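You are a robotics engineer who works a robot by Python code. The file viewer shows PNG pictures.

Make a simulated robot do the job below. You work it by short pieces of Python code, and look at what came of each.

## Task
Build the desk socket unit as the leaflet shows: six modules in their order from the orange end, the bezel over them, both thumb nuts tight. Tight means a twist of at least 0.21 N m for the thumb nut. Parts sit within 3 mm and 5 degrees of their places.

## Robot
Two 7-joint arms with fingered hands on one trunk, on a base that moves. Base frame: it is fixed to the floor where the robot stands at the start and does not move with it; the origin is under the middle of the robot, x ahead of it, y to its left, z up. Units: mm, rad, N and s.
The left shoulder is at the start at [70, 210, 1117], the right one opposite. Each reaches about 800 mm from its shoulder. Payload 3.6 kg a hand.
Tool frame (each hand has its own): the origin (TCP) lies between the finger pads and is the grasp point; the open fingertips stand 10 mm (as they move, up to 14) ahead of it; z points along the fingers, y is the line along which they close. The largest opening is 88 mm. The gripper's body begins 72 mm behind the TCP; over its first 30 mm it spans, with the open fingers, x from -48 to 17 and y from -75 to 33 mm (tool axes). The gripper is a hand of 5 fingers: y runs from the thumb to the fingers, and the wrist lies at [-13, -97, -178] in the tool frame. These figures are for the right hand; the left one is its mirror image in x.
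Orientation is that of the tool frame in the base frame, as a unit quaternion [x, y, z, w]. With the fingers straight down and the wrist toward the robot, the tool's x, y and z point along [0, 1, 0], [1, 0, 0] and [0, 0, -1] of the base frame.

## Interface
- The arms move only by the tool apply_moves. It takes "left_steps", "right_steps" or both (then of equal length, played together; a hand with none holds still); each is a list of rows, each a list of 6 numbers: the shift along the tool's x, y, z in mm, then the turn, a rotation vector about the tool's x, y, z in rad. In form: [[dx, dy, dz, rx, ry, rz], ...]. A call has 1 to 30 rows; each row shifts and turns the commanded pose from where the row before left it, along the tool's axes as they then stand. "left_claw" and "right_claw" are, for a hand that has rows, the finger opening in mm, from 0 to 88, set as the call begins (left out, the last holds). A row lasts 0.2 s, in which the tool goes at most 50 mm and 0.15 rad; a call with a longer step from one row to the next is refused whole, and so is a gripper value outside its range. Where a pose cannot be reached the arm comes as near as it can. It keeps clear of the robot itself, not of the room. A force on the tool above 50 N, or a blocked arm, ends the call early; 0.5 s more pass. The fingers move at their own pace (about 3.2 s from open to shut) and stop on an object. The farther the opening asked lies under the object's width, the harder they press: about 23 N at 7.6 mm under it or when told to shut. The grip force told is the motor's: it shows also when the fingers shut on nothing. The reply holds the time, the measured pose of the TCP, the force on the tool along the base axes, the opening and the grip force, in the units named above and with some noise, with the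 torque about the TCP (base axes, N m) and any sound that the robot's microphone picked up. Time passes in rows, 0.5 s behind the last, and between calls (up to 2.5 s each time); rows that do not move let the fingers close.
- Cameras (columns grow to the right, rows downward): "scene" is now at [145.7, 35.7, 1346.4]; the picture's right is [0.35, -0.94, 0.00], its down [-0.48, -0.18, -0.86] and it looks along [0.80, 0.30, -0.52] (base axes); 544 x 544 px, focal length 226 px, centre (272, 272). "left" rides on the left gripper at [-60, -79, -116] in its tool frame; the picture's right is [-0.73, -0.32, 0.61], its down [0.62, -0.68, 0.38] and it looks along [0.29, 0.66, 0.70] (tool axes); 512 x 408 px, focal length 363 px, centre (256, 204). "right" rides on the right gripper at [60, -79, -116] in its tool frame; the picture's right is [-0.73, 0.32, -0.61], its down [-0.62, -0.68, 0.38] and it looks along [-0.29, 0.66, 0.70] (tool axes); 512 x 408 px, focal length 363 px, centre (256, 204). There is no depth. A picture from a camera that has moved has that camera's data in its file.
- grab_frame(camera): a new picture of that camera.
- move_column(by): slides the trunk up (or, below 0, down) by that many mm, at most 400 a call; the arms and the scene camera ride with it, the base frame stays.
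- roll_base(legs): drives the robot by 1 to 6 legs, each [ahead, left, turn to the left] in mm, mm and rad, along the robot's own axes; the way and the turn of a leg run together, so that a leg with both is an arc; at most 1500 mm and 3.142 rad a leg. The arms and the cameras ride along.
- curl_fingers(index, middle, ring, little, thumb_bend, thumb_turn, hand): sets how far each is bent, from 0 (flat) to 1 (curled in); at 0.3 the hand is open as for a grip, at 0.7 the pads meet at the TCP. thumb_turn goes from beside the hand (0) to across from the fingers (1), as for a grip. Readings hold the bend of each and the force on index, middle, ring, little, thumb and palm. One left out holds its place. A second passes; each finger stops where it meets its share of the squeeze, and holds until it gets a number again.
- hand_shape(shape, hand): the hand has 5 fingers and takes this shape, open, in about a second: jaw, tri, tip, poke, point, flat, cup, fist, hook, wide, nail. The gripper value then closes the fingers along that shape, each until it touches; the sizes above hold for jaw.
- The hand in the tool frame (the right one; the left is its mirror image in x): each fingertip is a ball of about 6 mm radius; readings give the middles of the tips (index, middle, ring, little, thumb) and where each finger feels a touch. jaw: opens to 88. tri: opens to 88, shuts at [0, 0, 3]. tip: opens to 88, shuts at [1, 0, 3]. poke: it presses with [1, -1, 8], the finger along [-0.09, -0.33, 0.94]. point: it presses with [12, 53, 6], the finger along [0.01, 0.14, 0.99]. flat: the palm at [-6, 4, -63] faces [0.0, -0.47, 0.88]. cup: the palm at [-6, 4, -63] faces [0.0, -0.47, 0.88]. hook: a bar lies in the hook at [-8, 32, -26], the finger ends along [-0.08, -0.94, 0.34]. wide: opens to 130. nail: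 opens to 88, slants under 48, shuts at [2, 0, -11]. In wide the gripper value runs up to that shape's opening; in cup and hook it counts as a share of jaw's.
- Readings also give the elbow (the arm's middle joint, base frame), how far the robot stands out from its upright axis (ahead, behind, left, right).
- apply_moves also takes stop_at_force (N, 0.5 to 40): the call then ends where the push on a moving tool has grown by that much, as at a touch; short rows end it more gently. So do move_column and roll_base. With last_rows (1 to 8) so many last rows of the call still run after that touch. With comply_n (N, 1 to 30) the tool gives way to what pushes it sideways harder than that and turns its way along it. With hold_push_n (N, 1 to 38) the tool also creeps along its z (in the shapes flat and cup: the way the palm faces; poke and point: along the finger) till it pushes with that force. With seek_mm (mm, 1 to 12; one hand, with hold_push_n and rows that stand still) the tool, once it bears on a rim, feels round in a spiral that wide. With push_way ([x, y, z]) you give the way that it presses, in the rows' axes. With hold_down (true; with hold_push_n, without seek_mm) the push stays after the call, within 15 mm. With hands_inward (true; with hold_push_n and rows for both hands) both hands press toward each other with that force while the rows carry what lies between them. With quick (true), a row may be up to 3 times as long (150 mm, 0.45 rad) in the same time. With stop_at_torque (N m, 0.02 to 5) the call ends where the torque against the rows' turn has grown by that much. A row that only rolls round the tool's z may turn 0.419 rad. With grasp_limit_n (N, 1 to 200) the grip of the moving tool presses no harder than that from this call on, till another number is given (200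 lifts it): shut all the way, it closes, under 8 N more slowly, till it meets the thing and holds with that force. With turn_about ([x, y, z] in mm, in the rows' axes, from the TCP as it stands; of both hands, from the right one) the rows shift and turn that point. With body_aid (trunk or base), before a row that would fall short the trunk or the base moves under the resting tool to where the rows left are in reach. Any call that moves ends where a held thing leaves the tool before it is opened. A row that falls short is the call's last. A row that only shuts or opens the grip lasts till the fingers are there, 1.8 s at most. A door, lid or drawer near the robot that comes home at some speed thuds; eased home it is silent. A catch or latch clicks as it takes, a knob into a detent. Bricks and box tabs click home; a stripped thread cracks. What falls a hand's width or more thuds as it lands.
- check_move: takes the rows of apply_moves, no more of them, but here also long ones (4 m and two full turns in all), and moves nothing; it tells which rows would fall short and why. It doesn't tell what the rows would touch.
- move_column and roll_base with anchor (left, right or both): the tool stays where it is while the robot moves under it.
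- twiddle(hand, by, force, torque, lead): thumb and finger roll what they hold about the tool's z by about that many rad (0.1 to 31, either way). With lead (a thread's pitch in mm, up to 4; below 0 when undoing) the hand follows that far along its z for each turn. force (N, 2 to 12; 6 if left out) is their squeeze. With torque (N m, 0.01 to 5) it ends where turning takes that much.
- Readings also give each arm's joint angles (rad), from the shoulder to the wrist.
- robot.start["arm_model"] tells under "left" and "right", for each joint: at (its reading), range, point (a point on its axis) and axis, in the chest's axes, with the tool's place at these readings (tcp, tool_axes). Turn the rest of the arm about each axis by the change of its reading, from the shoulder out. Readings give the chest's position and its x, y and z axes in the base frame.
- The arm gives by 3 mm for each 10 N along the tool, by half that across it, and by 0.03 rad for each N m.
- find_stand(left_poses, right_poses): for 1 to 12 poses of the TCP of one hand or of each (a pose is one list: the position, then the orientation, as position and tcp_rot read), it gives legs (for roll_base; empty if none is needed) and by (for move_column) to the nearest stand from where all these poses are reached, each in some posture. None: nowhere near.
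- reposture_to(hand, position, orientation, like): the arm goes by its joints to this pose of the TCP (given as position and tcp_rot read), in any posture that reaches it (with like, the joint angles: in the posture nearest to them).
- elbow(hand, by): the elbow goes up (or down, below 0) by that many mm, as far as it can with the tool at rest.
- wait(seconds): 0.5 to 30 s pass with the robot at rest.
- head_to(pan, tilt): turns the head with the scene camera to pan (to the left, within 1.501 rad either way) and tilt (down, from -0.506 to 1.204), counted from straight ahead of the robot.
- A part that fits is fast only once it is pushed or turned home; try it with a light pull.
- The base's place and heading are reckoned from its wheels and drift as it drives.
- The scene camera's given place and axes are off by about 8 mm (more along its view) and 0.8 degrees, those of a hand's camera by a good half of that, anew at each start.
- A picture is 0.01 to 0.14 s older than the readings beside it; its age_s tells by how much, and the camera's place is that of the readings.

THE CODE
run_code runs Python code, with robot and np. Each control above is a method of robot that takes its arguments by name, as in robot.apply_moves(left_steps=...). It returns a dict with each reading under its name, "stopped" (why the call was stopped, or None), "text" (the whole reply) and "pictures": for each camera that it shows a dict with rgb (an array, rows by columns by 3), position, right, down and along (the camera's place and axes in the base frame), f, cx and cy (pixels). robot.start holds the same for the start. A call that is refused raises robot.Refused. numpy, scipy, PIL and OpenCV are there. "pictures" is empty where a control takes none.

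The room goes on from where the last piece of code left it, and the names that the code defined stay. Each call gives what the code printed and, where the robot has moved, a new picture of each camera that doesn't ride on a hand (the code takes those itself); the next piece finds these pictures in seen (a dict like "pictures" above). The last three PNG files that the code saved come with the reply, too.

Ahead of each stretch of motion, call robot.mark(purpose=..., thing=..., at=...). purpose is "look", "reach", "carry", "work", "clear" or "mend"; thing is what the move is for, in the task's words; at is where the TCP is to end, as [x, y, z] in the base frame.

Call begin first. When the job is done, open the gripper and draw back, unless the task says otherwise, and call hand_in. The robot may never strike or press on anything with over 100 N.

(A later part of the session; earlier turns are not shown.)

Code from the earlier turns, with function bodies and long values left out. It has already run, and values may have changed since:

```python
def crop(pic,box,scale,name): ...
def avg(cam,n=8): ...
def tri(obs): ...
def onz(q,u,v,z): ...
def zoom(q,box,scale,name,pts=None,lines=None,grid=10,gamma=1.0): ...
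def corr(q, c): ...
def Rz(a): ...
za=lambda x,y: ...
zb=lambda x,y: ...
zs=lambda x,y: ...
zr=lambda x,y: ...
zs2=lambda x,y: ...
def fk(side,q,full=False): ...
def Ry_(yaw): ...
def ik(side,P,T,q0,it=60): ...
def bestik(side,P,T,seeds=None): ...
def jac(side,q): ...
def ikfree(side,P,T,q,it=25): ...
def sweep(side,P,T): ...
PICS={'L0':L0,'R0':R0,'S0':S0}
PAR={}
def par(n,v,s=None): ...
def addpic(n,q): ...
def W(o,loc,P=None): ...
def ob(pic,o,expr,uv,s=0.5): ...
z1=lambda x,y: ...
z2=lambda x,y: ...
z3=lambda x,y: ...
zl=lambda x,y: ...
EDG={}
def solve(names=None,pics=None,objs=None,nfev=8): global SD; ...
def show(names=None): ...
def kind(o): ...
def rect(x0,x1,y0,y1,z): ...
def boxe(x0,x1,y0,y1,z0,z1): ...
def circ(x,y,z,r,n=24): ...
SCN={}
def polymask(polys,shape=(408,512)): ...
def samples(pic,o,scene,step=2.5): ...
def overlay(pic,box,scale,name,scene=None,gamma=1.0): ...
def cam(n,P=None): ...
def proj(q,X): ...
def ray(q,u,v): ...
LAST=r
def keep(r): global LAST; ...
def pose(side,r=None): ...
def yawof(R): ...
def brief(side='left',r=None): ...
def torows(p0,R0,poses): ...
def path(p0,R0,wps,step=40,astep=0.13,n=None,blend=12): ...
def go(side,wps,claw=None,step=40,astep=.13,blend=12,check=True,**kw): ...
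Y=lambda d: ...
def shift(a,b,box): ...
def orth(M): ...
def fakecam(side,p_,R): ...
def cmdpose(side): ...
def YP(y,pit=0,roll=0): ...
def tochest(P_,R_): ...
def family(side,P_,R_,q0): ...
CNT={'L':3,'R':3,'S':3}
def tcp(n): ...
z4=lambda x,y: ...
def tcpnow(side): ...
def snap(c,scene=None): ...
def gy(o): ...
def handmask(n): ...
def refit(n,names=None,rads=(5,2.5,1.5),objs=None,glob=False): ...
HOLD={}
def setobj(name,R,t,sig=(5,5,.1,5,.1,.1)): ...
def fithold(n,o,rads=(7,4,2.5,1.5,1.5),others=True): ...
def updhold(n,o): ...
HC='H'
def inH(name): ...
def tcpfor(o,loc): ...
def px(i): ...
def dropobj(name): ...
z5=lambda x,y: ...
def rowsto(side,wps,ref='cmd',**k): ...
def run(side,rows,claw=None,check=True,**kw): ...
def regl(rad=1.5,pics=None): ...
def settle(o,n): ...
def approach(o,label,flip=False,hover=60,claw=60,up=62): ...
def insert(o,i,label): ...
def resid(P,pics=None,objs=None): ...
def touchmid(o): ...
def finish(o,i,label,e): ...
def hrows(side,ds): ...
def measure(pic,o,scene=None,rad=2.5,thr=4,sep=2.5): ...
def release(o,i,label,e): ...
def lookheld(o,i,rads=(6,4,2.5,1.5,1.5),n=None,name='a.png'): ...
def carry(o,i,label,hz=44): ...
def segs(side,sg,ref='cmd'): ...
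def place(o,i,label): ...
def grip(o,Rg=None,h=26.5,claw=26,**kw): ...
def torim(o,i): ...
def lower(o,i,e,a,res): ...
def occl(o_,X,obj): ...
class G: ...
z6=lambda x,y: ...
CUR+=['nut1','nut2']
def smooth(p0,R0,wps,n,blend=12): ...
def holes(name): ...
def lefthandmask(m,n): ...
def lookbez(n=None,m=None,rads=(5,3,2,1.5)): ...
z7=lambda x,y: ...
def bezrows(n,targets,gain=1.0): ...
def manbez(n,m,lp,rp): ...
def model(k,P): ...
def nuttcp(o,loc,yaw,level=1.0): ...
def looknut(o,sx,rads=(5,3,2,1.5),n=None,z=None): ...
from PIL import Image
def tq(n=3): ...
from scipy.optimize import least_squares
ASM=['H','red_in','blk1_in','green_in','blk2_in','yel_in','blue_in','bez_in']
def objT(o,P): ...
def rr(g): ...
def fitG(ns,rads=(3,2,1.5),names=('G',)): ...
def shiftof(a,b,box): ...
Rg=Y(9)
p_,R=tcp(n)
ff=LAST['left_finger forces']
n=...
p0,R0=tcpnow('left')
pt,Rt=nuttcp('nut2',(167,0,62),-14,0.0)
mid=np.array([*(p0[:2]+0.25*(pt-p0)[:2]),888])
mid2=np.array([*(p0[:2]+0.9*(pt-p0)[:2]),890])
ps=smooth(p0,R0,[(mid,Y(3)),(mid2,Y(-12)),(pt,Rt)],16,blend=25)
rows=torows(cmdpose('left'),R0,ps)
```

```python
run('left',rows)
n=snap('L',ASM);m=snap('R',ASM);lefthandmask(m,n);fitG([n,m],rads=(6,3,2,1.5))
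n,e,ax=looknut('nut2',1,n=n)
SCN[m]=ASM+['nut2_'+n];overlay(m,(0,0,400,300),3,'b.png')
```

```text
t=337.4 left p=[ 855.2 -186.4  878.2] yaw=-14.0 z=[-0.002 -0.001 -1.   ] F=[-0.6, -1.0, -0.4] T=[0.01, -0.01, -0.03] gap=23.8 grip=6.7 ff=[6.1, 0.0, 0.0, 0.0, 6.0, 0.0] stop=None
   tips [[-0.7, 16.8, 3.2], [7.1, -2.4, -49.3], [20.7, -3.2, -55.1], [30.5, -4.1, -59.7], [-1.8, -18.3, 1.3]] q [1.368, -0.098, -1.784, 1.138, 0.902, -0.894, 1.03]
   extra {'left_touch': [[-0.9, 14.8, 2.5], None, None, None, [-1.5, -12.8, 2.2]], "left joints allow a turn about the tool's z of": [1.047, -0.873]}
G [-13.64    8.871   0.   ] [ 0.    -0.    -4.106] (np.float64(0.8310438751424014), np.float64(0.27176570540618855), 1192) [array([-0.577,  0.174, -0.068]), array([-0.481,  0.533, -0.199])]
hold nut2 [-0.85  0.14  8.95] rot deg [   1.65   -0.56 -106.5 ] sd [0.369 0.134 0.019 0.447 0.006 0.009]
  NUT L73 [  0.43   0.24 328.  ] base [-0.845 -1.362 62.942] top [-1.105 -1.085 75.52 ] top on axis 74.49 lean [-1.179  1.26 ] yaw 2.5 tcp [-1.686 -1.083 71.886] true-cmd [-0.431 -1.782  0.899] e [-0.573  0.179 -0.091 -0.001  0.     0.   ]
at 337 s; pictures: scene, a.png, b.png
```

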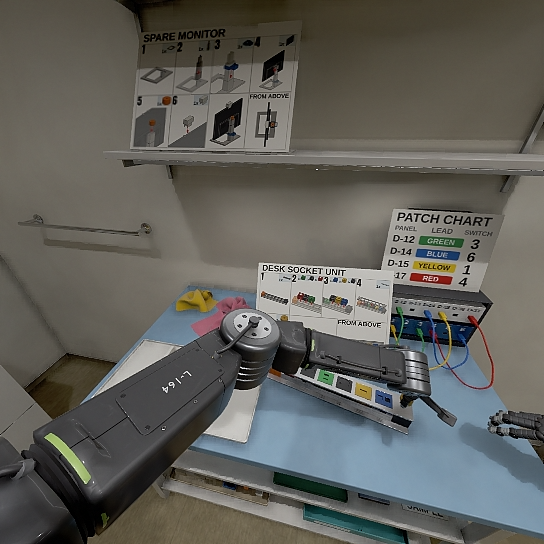

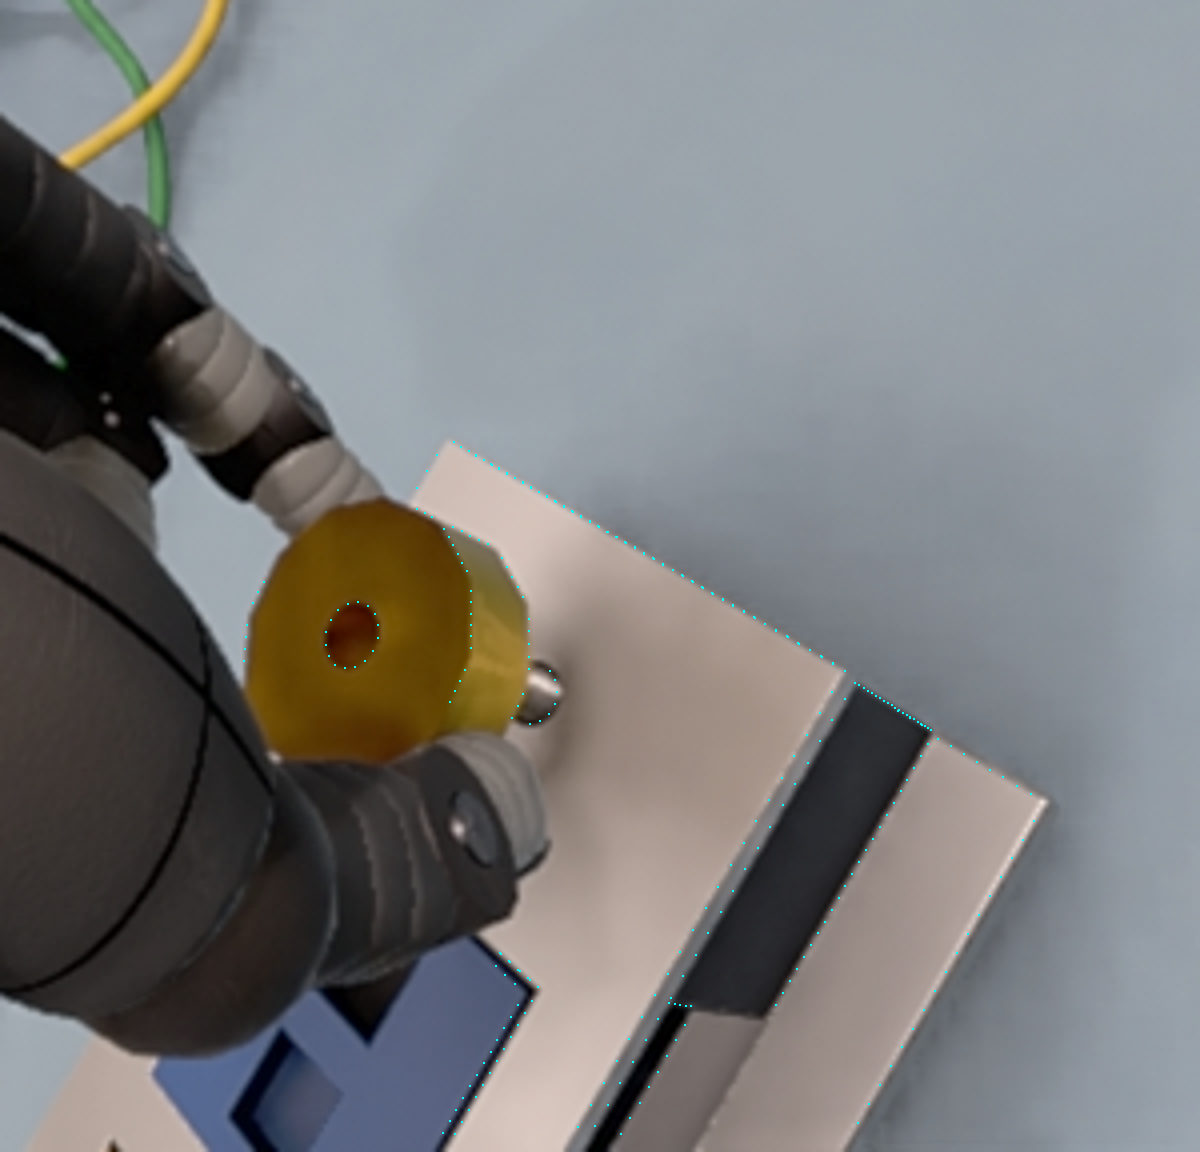

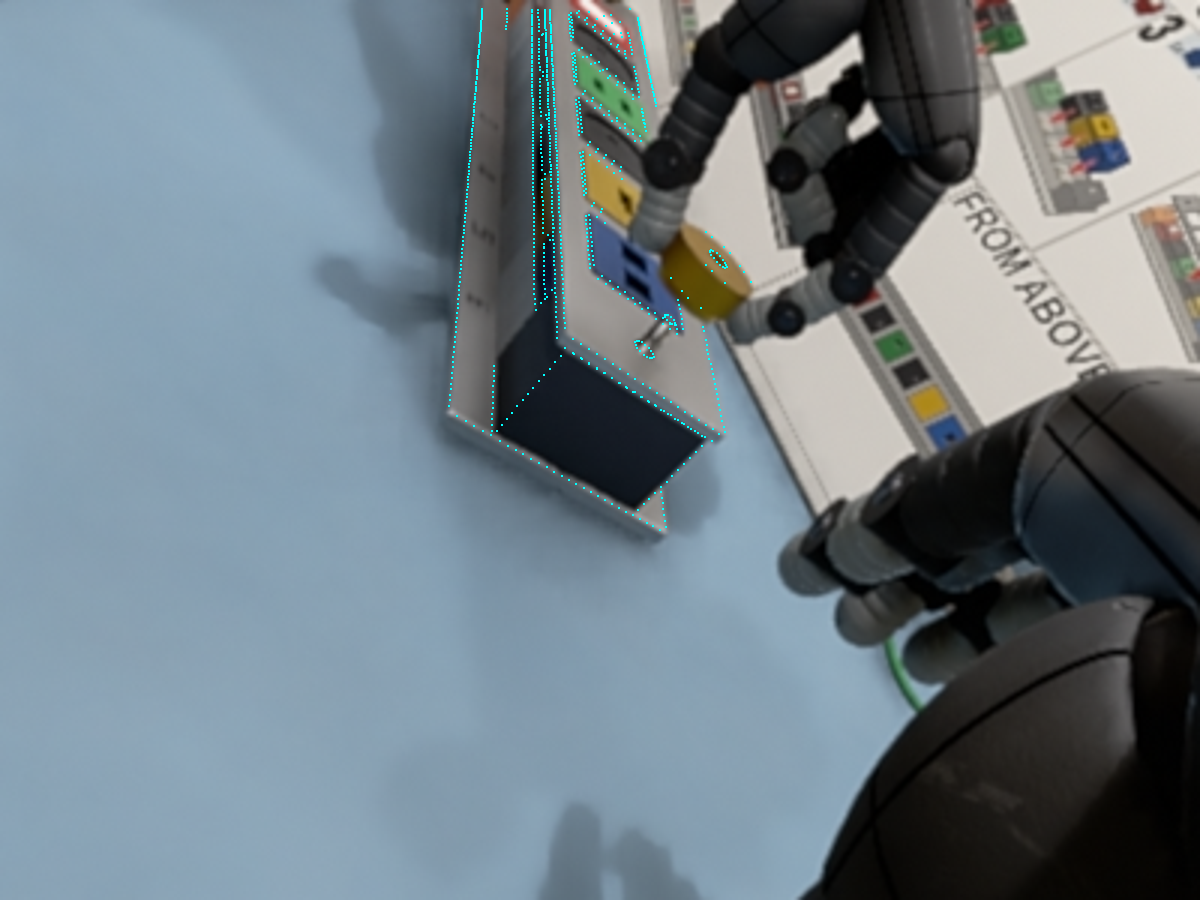

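```python
run('left',hrows('left',[(0.5,0.55,-3.3),(0.5,0.55,-3.3)]))
def look2(z=None):
    n=snap('L',ASM);m=snap('R',ASM);lefthandmask(m,n)
    n,e,ax=looknut('nut2',1,n=n,z=z)
    SCN[m]=ASM+['nut2_'+n];refit(m,objs=ASM,rads=(4,2,1.5));overlay(m,(150,40,300,170),8,'b.png');print('eR',PAR['e'+m])
    return n,e,ax
n,e,ax=look2()
```

```text
t=338.2 left p=[ 858.6 -186.5  871.8] yaw=-14.0 z=[-0.002 -0.001 -1.   ] F=[0.7, 0.5, -0.8] T=[-0.01, -0.02, -0.03] gap=23.8 grip=7.2 ff=[6.0, 0.1, 0.1, 0.1, 6.2, 0.0] stop=None
   tips [[-0.7, 16.8, 3.2], [7.1, -2.4, -49.3], [20.7, -3.2, -55.1], [30.5, -4.1, -59.7], [-0.9, -18.5, 2.8]] q [1.312, -0.105, -1.724, 1.103, 0.855, -0.911, 0.983]
   extra {'left_touch': [[-0.4, 13.6, 3.5], None, None, None, [-0.6, -14.1, 2.6]], "left joints allow a turn about the tool's z of": [1.047, -0.698]}
hold nut2 [-0.55 -0.02  8.99] rot deg [   1.04   -0.6  -106.1 ] sd [0.351 0.132 0.018 0.443 0.007 0.009]
  NUT L74 [  0.41   0.29 319.  ] base [ 0.486  0.806 56.309] top [ 0.267  0.978 68.89 ] top on axis 70.01 lean [-0.996  0.782] yaw 2.2 tcp [-0.014  1.101 65.296] true-cmd [-0.014 -0.756  0.209] e [ 0.131 -0.039 -0.629 -0.001  0.001  0.002]
eR [-0.634  0.504  0.004  0.    -0.     0.001]
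at 338 s; pictures: scene, a.png, b.png
```

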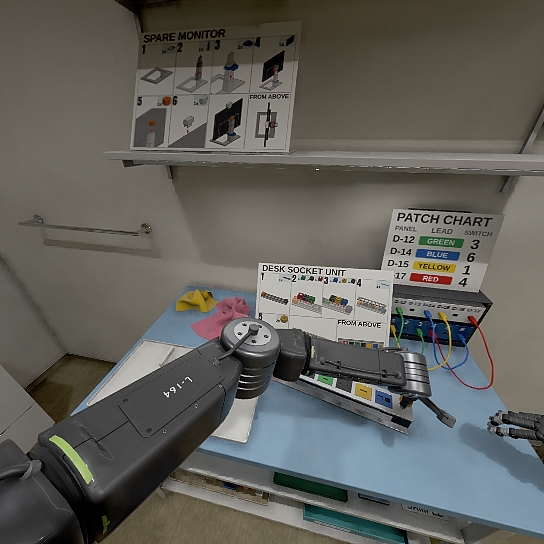

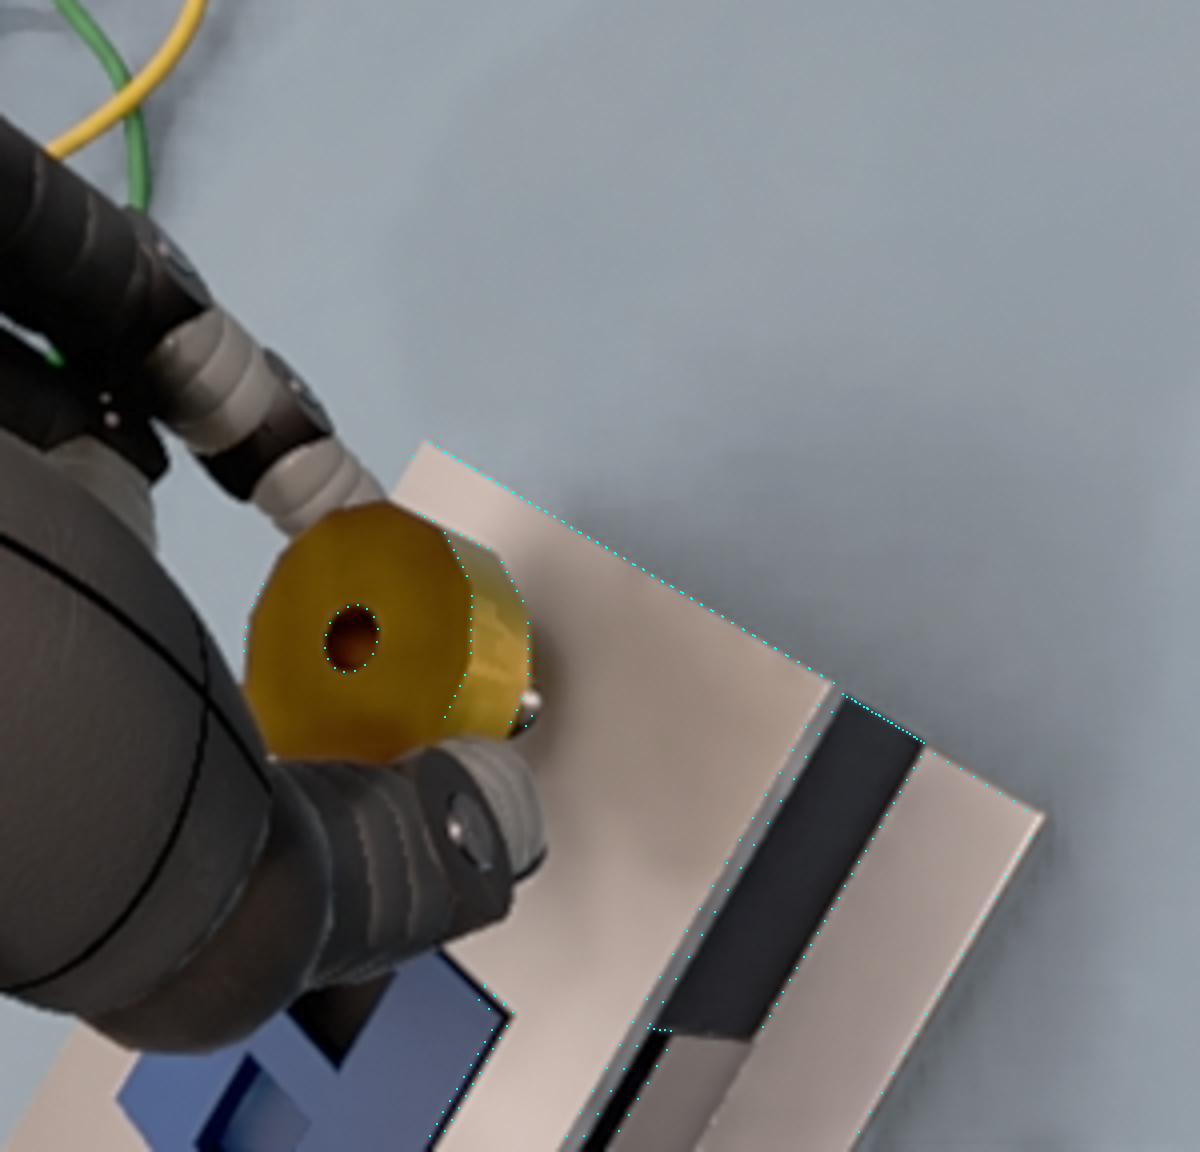

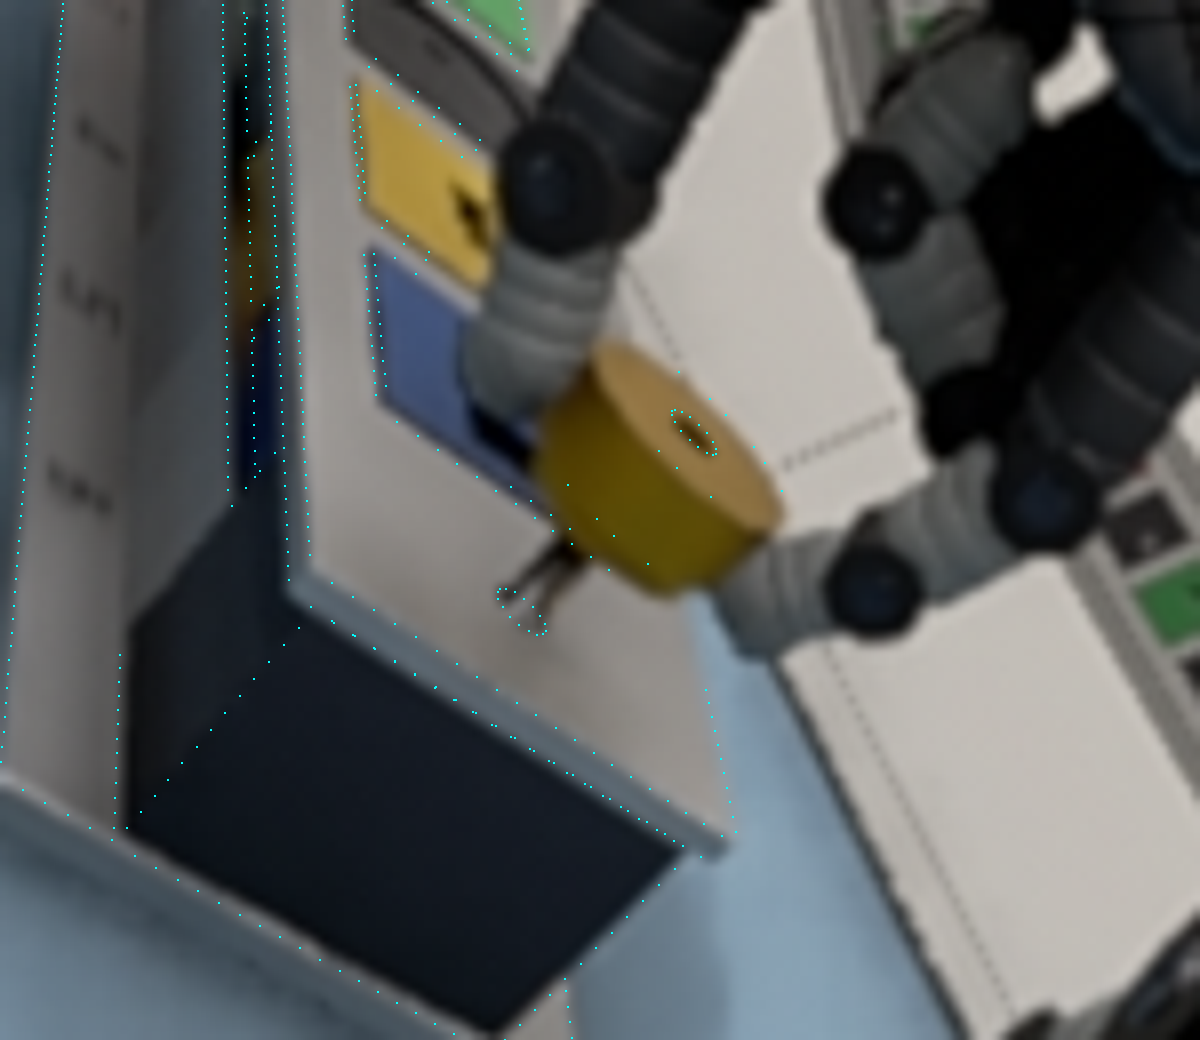

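```python
run('left',hrows('left',[(-0.2,-0.8,-0.6),(-0.1,-0.4,-0.8)]+[(0,0,-1.1)]*10),stop_at_force=2)
n,e,ax=look2()
```

```text
t=341.2 left p=[ 858.  -187.   861.3] yaw=-14.0 z=[-0.    -0.003 -1.   ] F=[-0.1, 0.9, 0.3] T=[0.01, 0.01, 0.0] gap=24.0 grip=6.3 ff=[6.2, 0.1, 0.0, 0.0, 6.7, 0.0] stop=stopped in row 12 (left hand): the force on the tool changed by as much as was asked; the commanded pose now lies on the row's line, as far along as the tool got
   tips [[-0.7, 15.9, 2.8], [7.1, -2.4, -49.3], [20.7, -3.2, -55.1], [30.5, -4.1, -59.7], [0.1, -18.7, 2.2]] q [1.223, -0.106, -1.62, 1.08, 0.761, -0.946, 0.92]
   extra {'left_touch': [[-1.3, 12.5, 2.9], None, None, None, [-0.1, -13.6, 1.3]], "left joints allow a turn about the tool's z of": [1.047, -0.698], 'stopped in row 12 (left hand)': "the force on the tool changed by as much as was asked; the commanded pose now lies on the row's line, as far along as the tool got"}
hold nut2 [-0.16 -0.73  8.34] rot deg [   0.15    0.19 -104.49] sd [0.365 0.176 0.02  0.47  0.01  0.01 ]
  NUT L75 [  0.42   0.27 316.  ] base [ 0.299 -0.41  46.494] top [ 0.302 -0.32  59.078] top on axis 58.6 lean [0.013 0.412] yaw 0.5 tcp [ 0.465  0.349 54.827] true-cmd [ 0.578 -0.514  0.522] e [ 0.584  0.058 -0.558 -0.001  0.001  0.001]
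eR [-0.673  0.567 -0.25   0.001  0.     0.001]
at 341 s; pictures: scene, a.png, b.png
```

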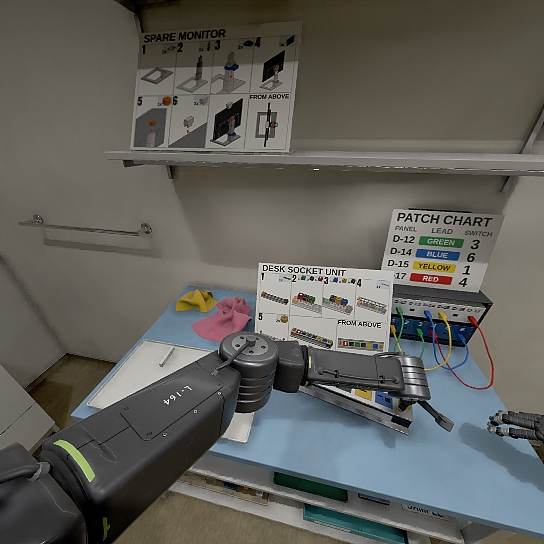

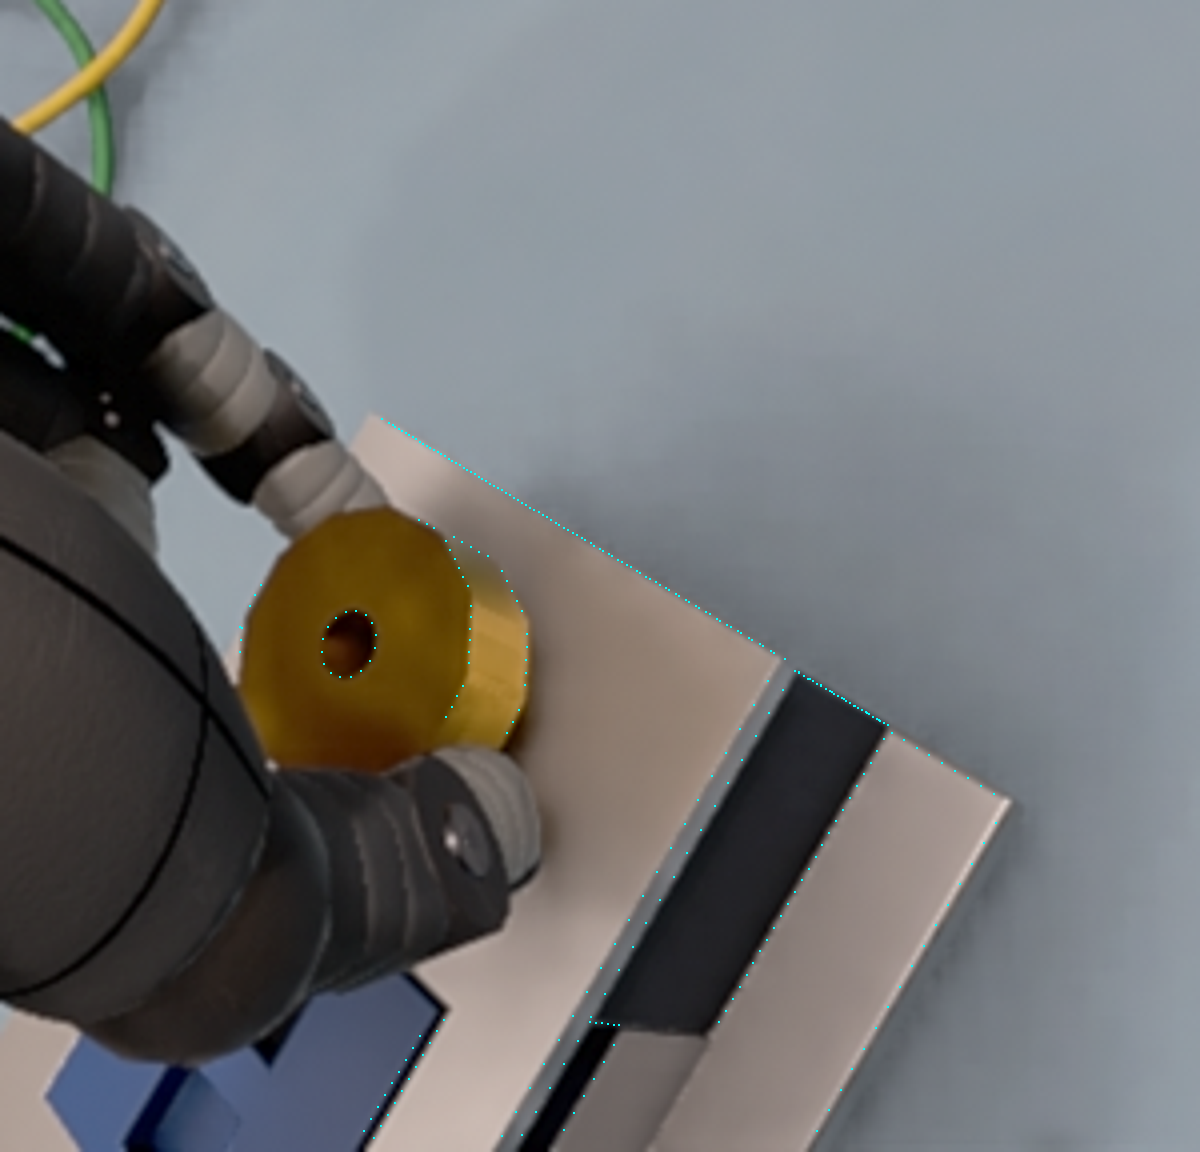

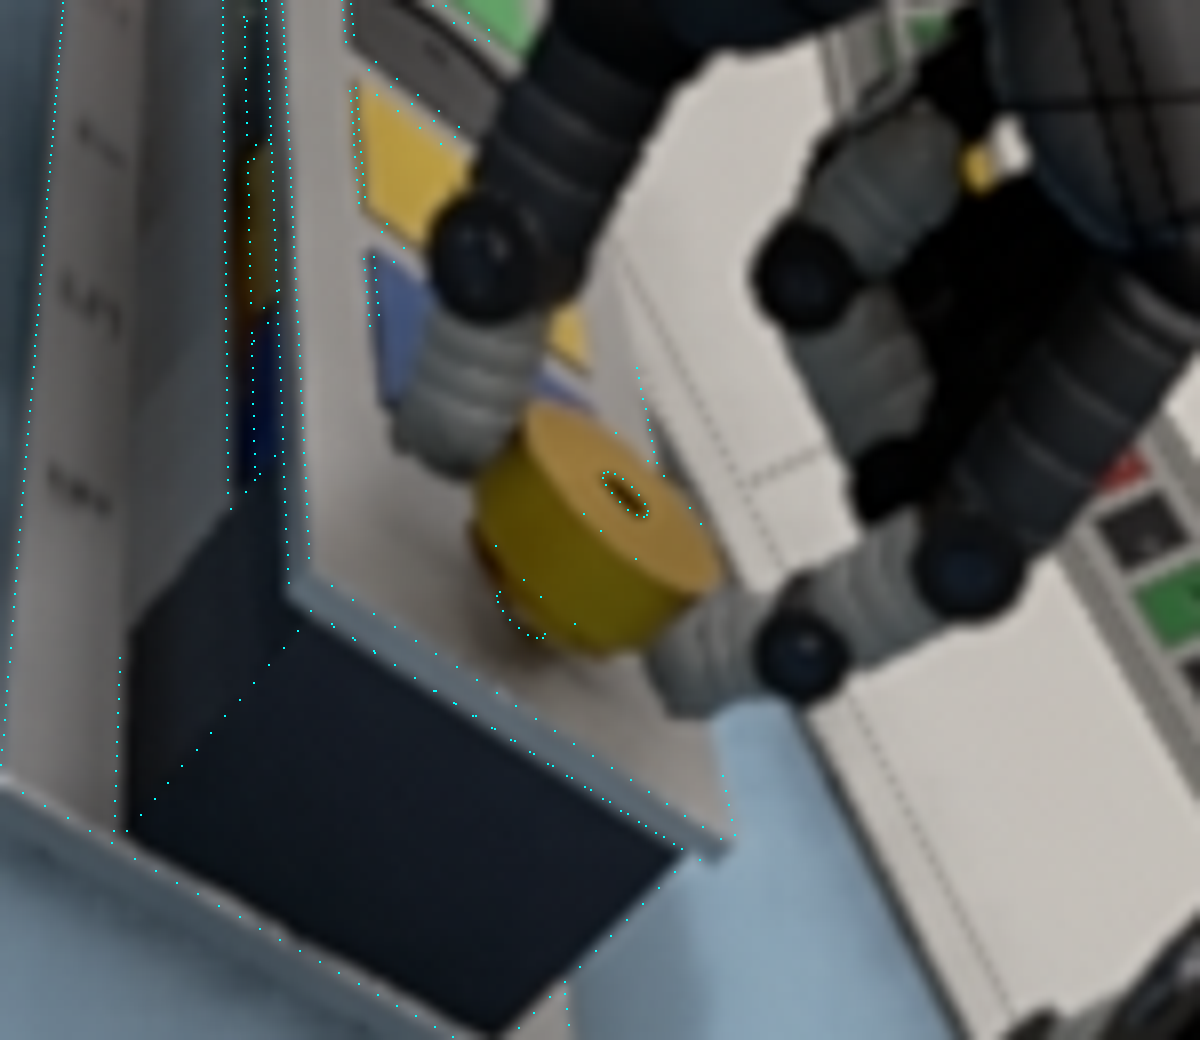

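```python
robot.mark(purpose='work',thing='thumb nut at the dark end',at=[float(x) for x in W(HC,(167,0,52.5))])
r=keep(robot.twiddle(hand='left',by=28,force=6,torque=0.26,lead=0.6));TW=r;brief('left')
print([l for l in r['text'].split('\n') if not l.startswith(('left_','right_'))][-4:])
n,e,ax=look2(z=43.5)
```

```text
t=400.5 left p=[ 858.  -186.3  859.8] yaw=-14.0 z=[-0.    -0.003 -1.   ] F=[0.2, 0.0, -0.7] T=[-0.01, 0.01, -0.02] gap=28.2 grip=0.0 ff=[0.1, 0.0, 0.0, 0.0, 0.0, 0.1] stop=None
   tips [[-4.6, 21.9, 3.8], [6.9, -1.5, -42.7], [20.8, -3.9, -50.3], [31.1, -5.3, -55.0], [4.1, -21.9, 2.9]] q [1.22, -0.106, -1.62, 1.077, 0.757, -0.942, 0.92]
   extra {'fingers rolled': 18.361, 'strokes': 30}
['chest axes: [[0.9653, 0.2611, -0.003], [-0.2611, 0.9653, 0.002], [0.0034, -0.0012, 1.0]]', 'head pan, tilt: [0.356, 0.541]', 'fingers rolled: 18.361', 'strokes: 30']
hold nut2 [-0.18 -0.65 11.11] rot deg [  -0.2     0.45 -109.12] sd [0.257 0.147 0.017 0.368 0.008 0.007]
  NUT L76 [  0.46   0.28 322.  ] base [ 0.156 -0.21  42.446] top [ 0.218 -0.169 55.03 ] top on axis 54.76 lean [0.284 0.187] yaw 5.2 tcp [ 0.249  0.484 53.552] true-cmd [0.743 0.538 0.487] e [ 0.059 -0.937 -1.115 -0.001  0.002  0.001]
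eR [-0.666  0.536 -0.228  0.001 -0.     0.001]
at 400 s; pictures: scene, a.png, b.png
```

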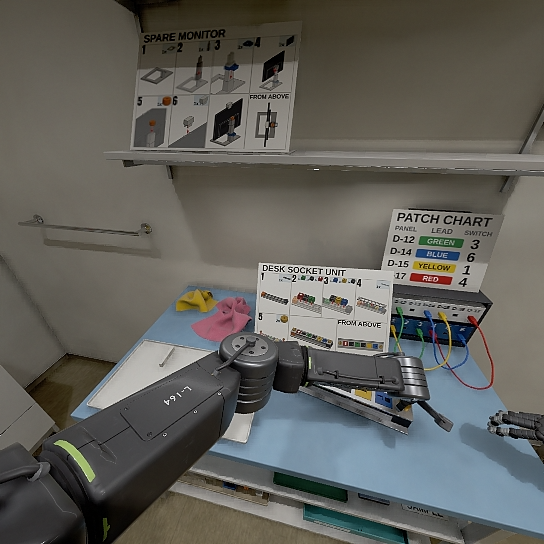

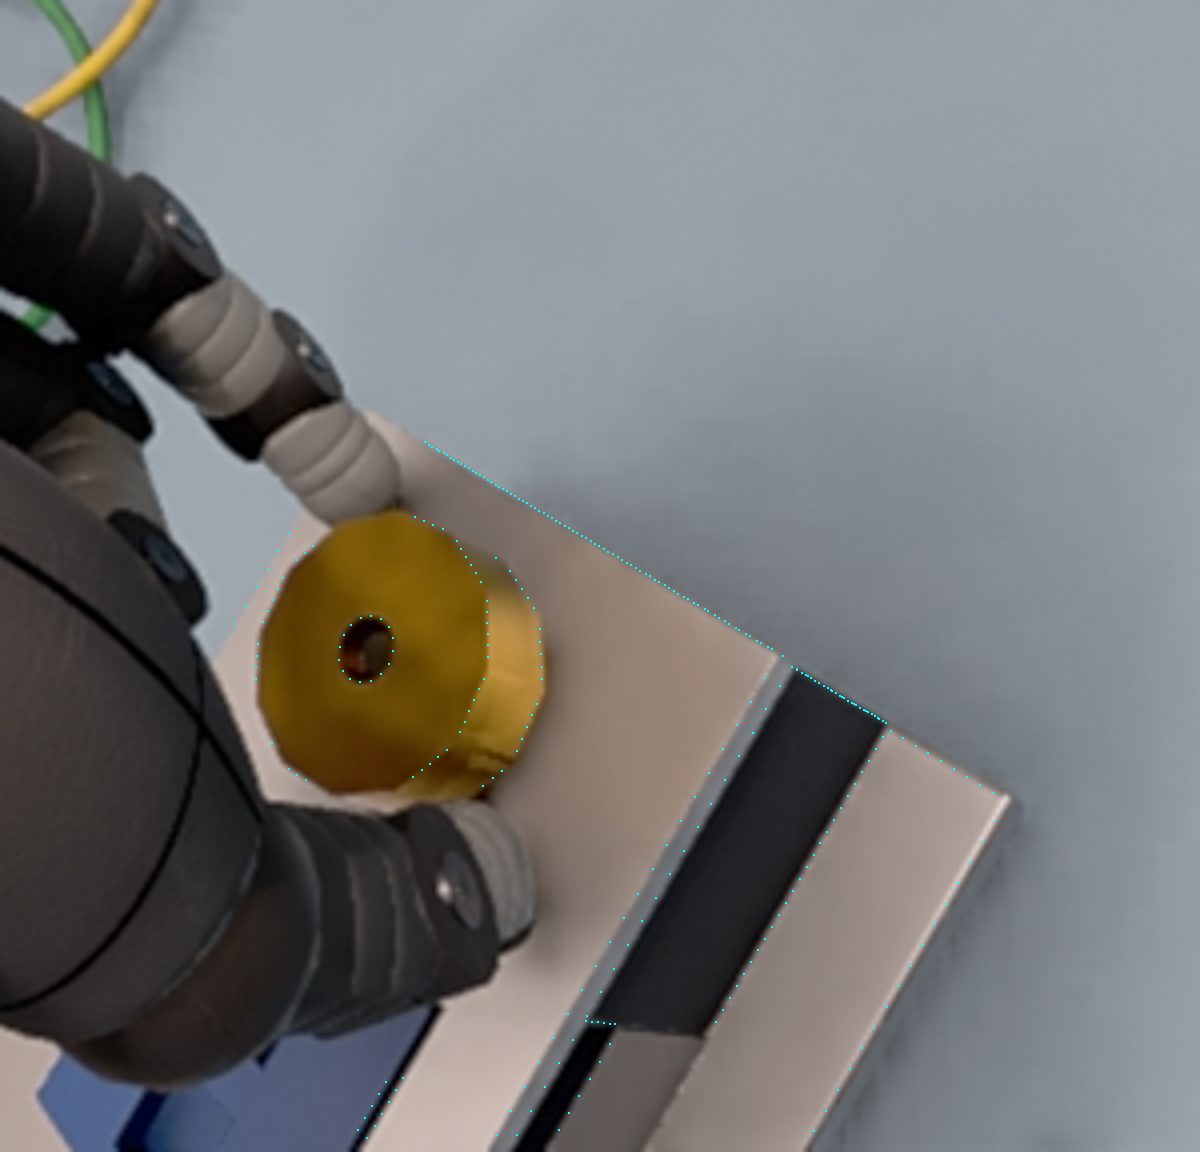

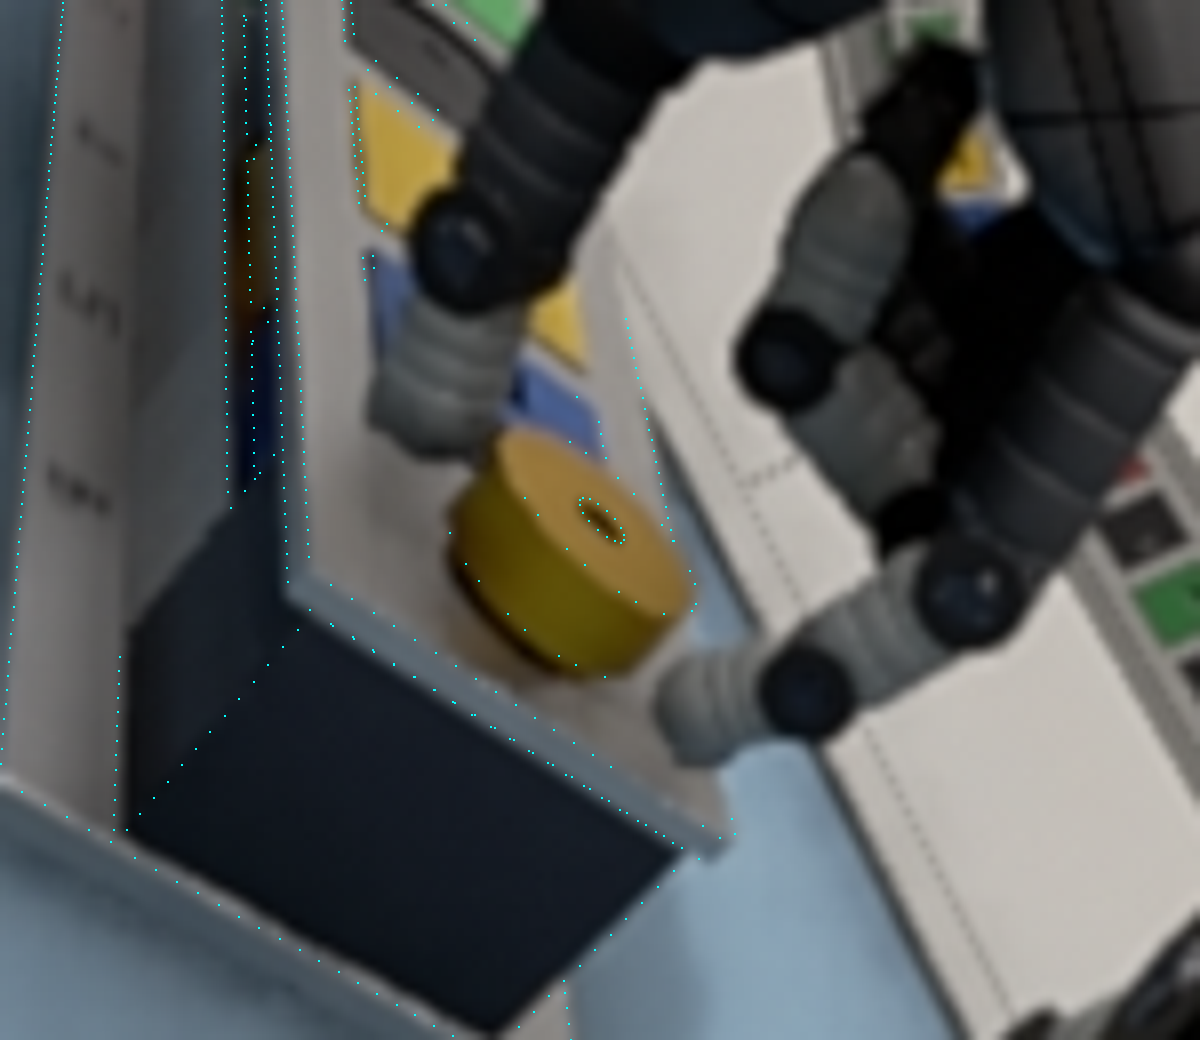

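```python
run('left',[[0.6,-0.3,0.4,0,0,0]],claw=31,check=False,grasp_limit_n=200)
r=keep(robot.twiddle(hand='left',by=9,force=12,torque=0.27,lead=1.0));TW=r;brief('left')
print([l for l in r['text'].split('\n') if not l.startswith(('left_','right_'))][-4:])
n,e,ax=look2(z=41.9)
```

```text
t=401.1 left p=[ 856.9 -187.6  860.6] yaw=-14.0 z=[-0.    -0.003 -1.   ] F=[0.6, -0.3, -0.9] T=[0.03, 0.01, 0.03] gap=30.0 grip=0.0 ff=[0.0, 0.0, 0.0, 0.1, 0.1, 0.0] stop=None
   tips [[-0.1, 21.6, 3.2], [6.7, -3.3, -40.4], [21.5, -6.2, -45.5], [30.0, -6.8, -52.4], [0.6, -21.8, 3.1]] q [1.218, -0.106, -1.621, 1.079, 0.756, -0.941, 0.922]
   extra {"left joints allow a turn about the tool's z of": [1.047, -0.698]}
t=448.1 left p=[ 853.  -187.   861.2] yaw=-41.6 z=[ 0.009 -0.011 -1.   ] F=[0.8, -0.4, -0.9] T=[-0.02, -0.01, 0.01] gap=0.0 grip=11.6 ff=[0.0, 0.0, 0.0, 0.1, 0.0, 0.1] stop=the grip shut on nothing
   tips [[-1.7, 1.5, 3.1], [7.3, -3.8, -46.4], [21.5, -6.8, -51.8], [30.5, -6.2, -56.7], [3.1, -4.9, 1.5]] q [1.169, -0.051, -1.494, 1.035, 1.089, -0.791, 0.145]
   extra {'left_mean force': [-0.05, 0.01, 0.14], 'right_mean force': [-0.03, -0.08, 0.03], 'fingers rolled': 5.149, 'strokes': 10}
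['head pan, tilt: [0.356, 0.541]', 'fingers rolled: 5.149', 'strokes: 10', 'stopped: the grip shut on nothing']
hold nut2 [ 1.98  2.58 13.1 ] rot deg [  -0.99    1.41 -130.87] sd [2.597 0.993 0.062 4.043 0.083 0.094]
  NUT L77 [ 1.05  0.64 75.  ] base [ 1.426 -1.413 41.157] top [ 1.528 -1.581 53.74 ] top on axis 52.39 lean [ 0.464 -0.764] yaw 29.2 tcp [ 0.333 -4.578 54.234] true-cmd [-0.358 -0.581 -1.085] e [ 1.059  0.053 -0.079 -0.     0.001 -0.   ]
eR [-1.109  2.37  -1.191  0.001 -0.     0.002]
at 448 s; pictures: scene, a.png, b.png
```

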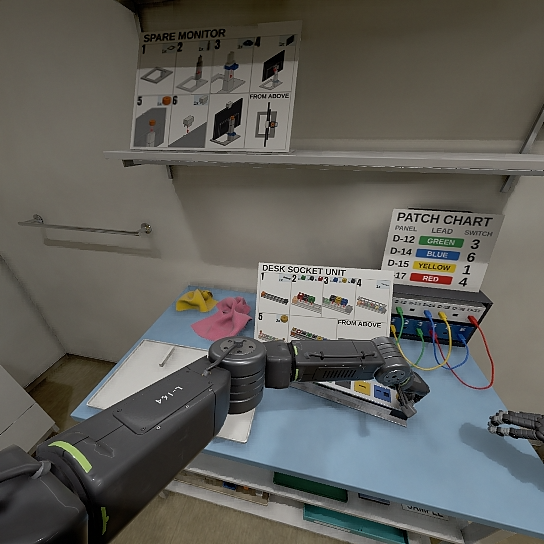

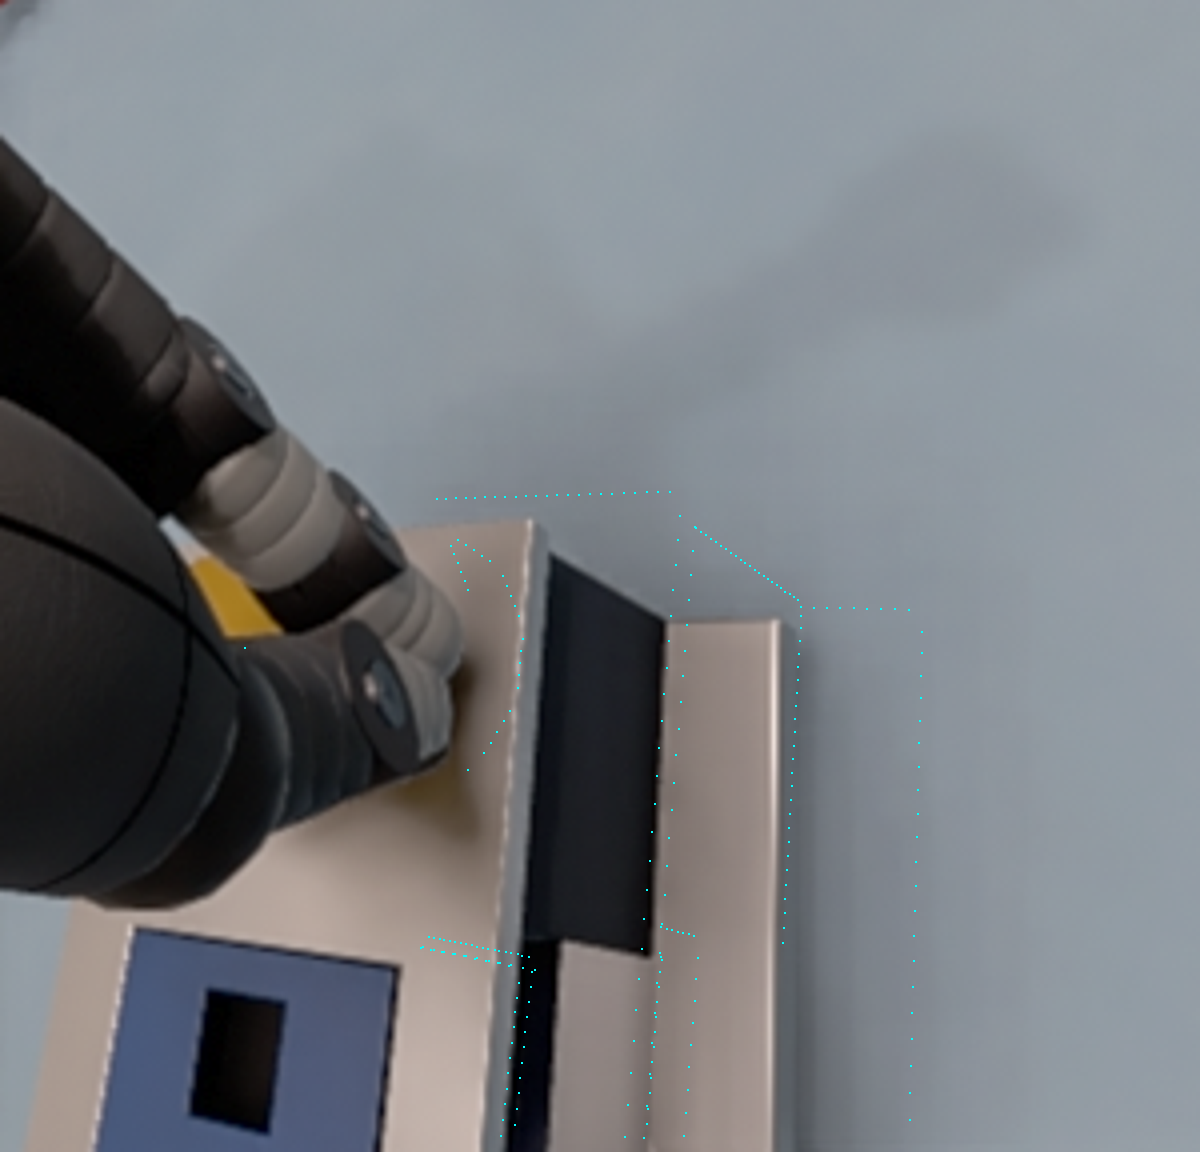

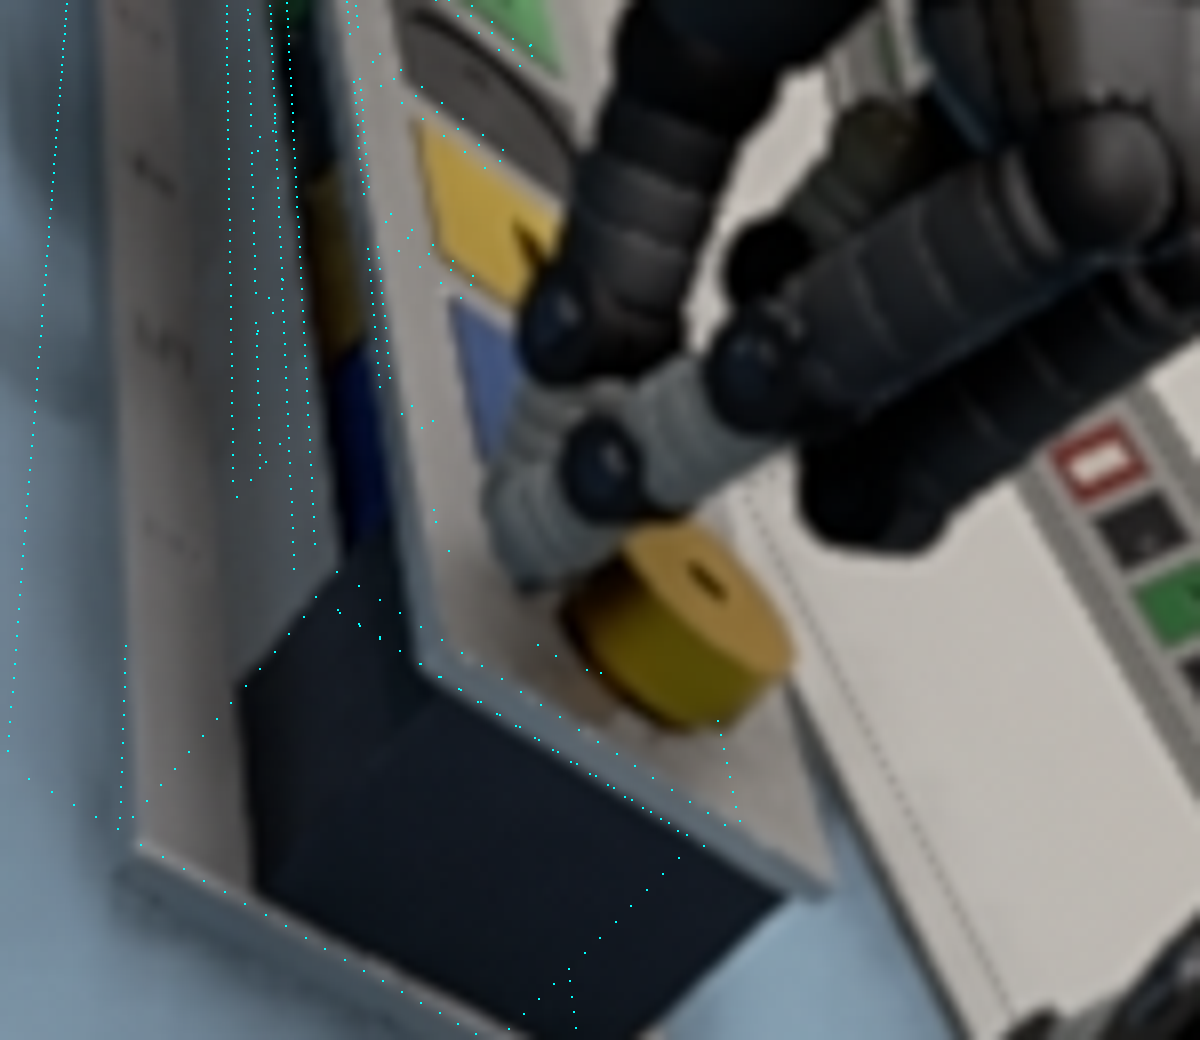

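```python
nL='L77';nR='R%d'%(CNT['R']-1)
PAR['e'+nL][:]=0;PAR['e'+nR][:]=0;SCN[nL]=list(ASM);SCN[nR]=list(ASM)
for k in [k for k in EDG if k[0] in (nL,nR)]: del EDG[k]
cl=lambda u,v:(180+u/4,120+v/4);cr=lambda u,v:(150+u/8,40+v/8)
pts=[(nL,cl(532,519),(187.2,-29,40.3)),(nL,cl(778,620),(186.3,-39.4,0)),(nL,cl(400,968),(141.9,-17.9,41.2)),(nR,cr(420,660),(187.2,-29,40.3)),(nR,cr(835,888),(187.2,29,40.3)),(nR,cr(135,845),(186.3,-39.4,0))]
def rr(g):
    P=dict(PAR);P['G']=np.array([g[0],g[1],0,0,0,g[2]])
    return np.concatenate([proj(cam(n),W('H',X,P))-np.array(uv) for n,uv,X in pts])
s=least_squares(rr,np.zeros(3));print(s.x,s.fun);PAR['G']=np.array([s.x[0],s.x[1],0,0,0,s.x[2]])
fitG([nL,nR],rads=(4,3,2,1.5))
p_,R=tcp(nL);print('nut in tool',R.T@(W('H',(167,0,48))-p_),W('H',(167,0,48)),W('H',(-167,0,48)))
overlay(nR,(0,0,400,300),3,'b.png')
im=Image.new('RGB',(1200,1200))
for i,k in enumerate(['L60','L61','L62','L64']):
    im.paste(Image.fromarray((255*(PICS[k]['rgb']/255.)**.8).astype(np.uint8)).crop((200,210,350,360)).resize((600,600),Image.BICUBIC),(600*(i%2),600*(i//2)))
im.save('a.png')
```

```text
[-16.799  15.216  -0.01 ] [ 1.172 -0.271  0.481  0.156  0.054  0.633  2.723 -0.867  0.257  0.888  0.473  1.173]
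G [-17.063  17.34    0.   ] [ 0.   -0.   -1.18] (np.float64(0.8033609880834196), np.float64(0.2912345312540886), 988) [array([-0.09 ,  0.282, -0.427]), array([-0.35 ,  0.827,  0.155])]
nut in tool [19.053  8.877  7.056] [ 872.472 -179.916  854.708] [785.913 142.672 854.708]
at 448 s; pictures: b.png, a.png
```

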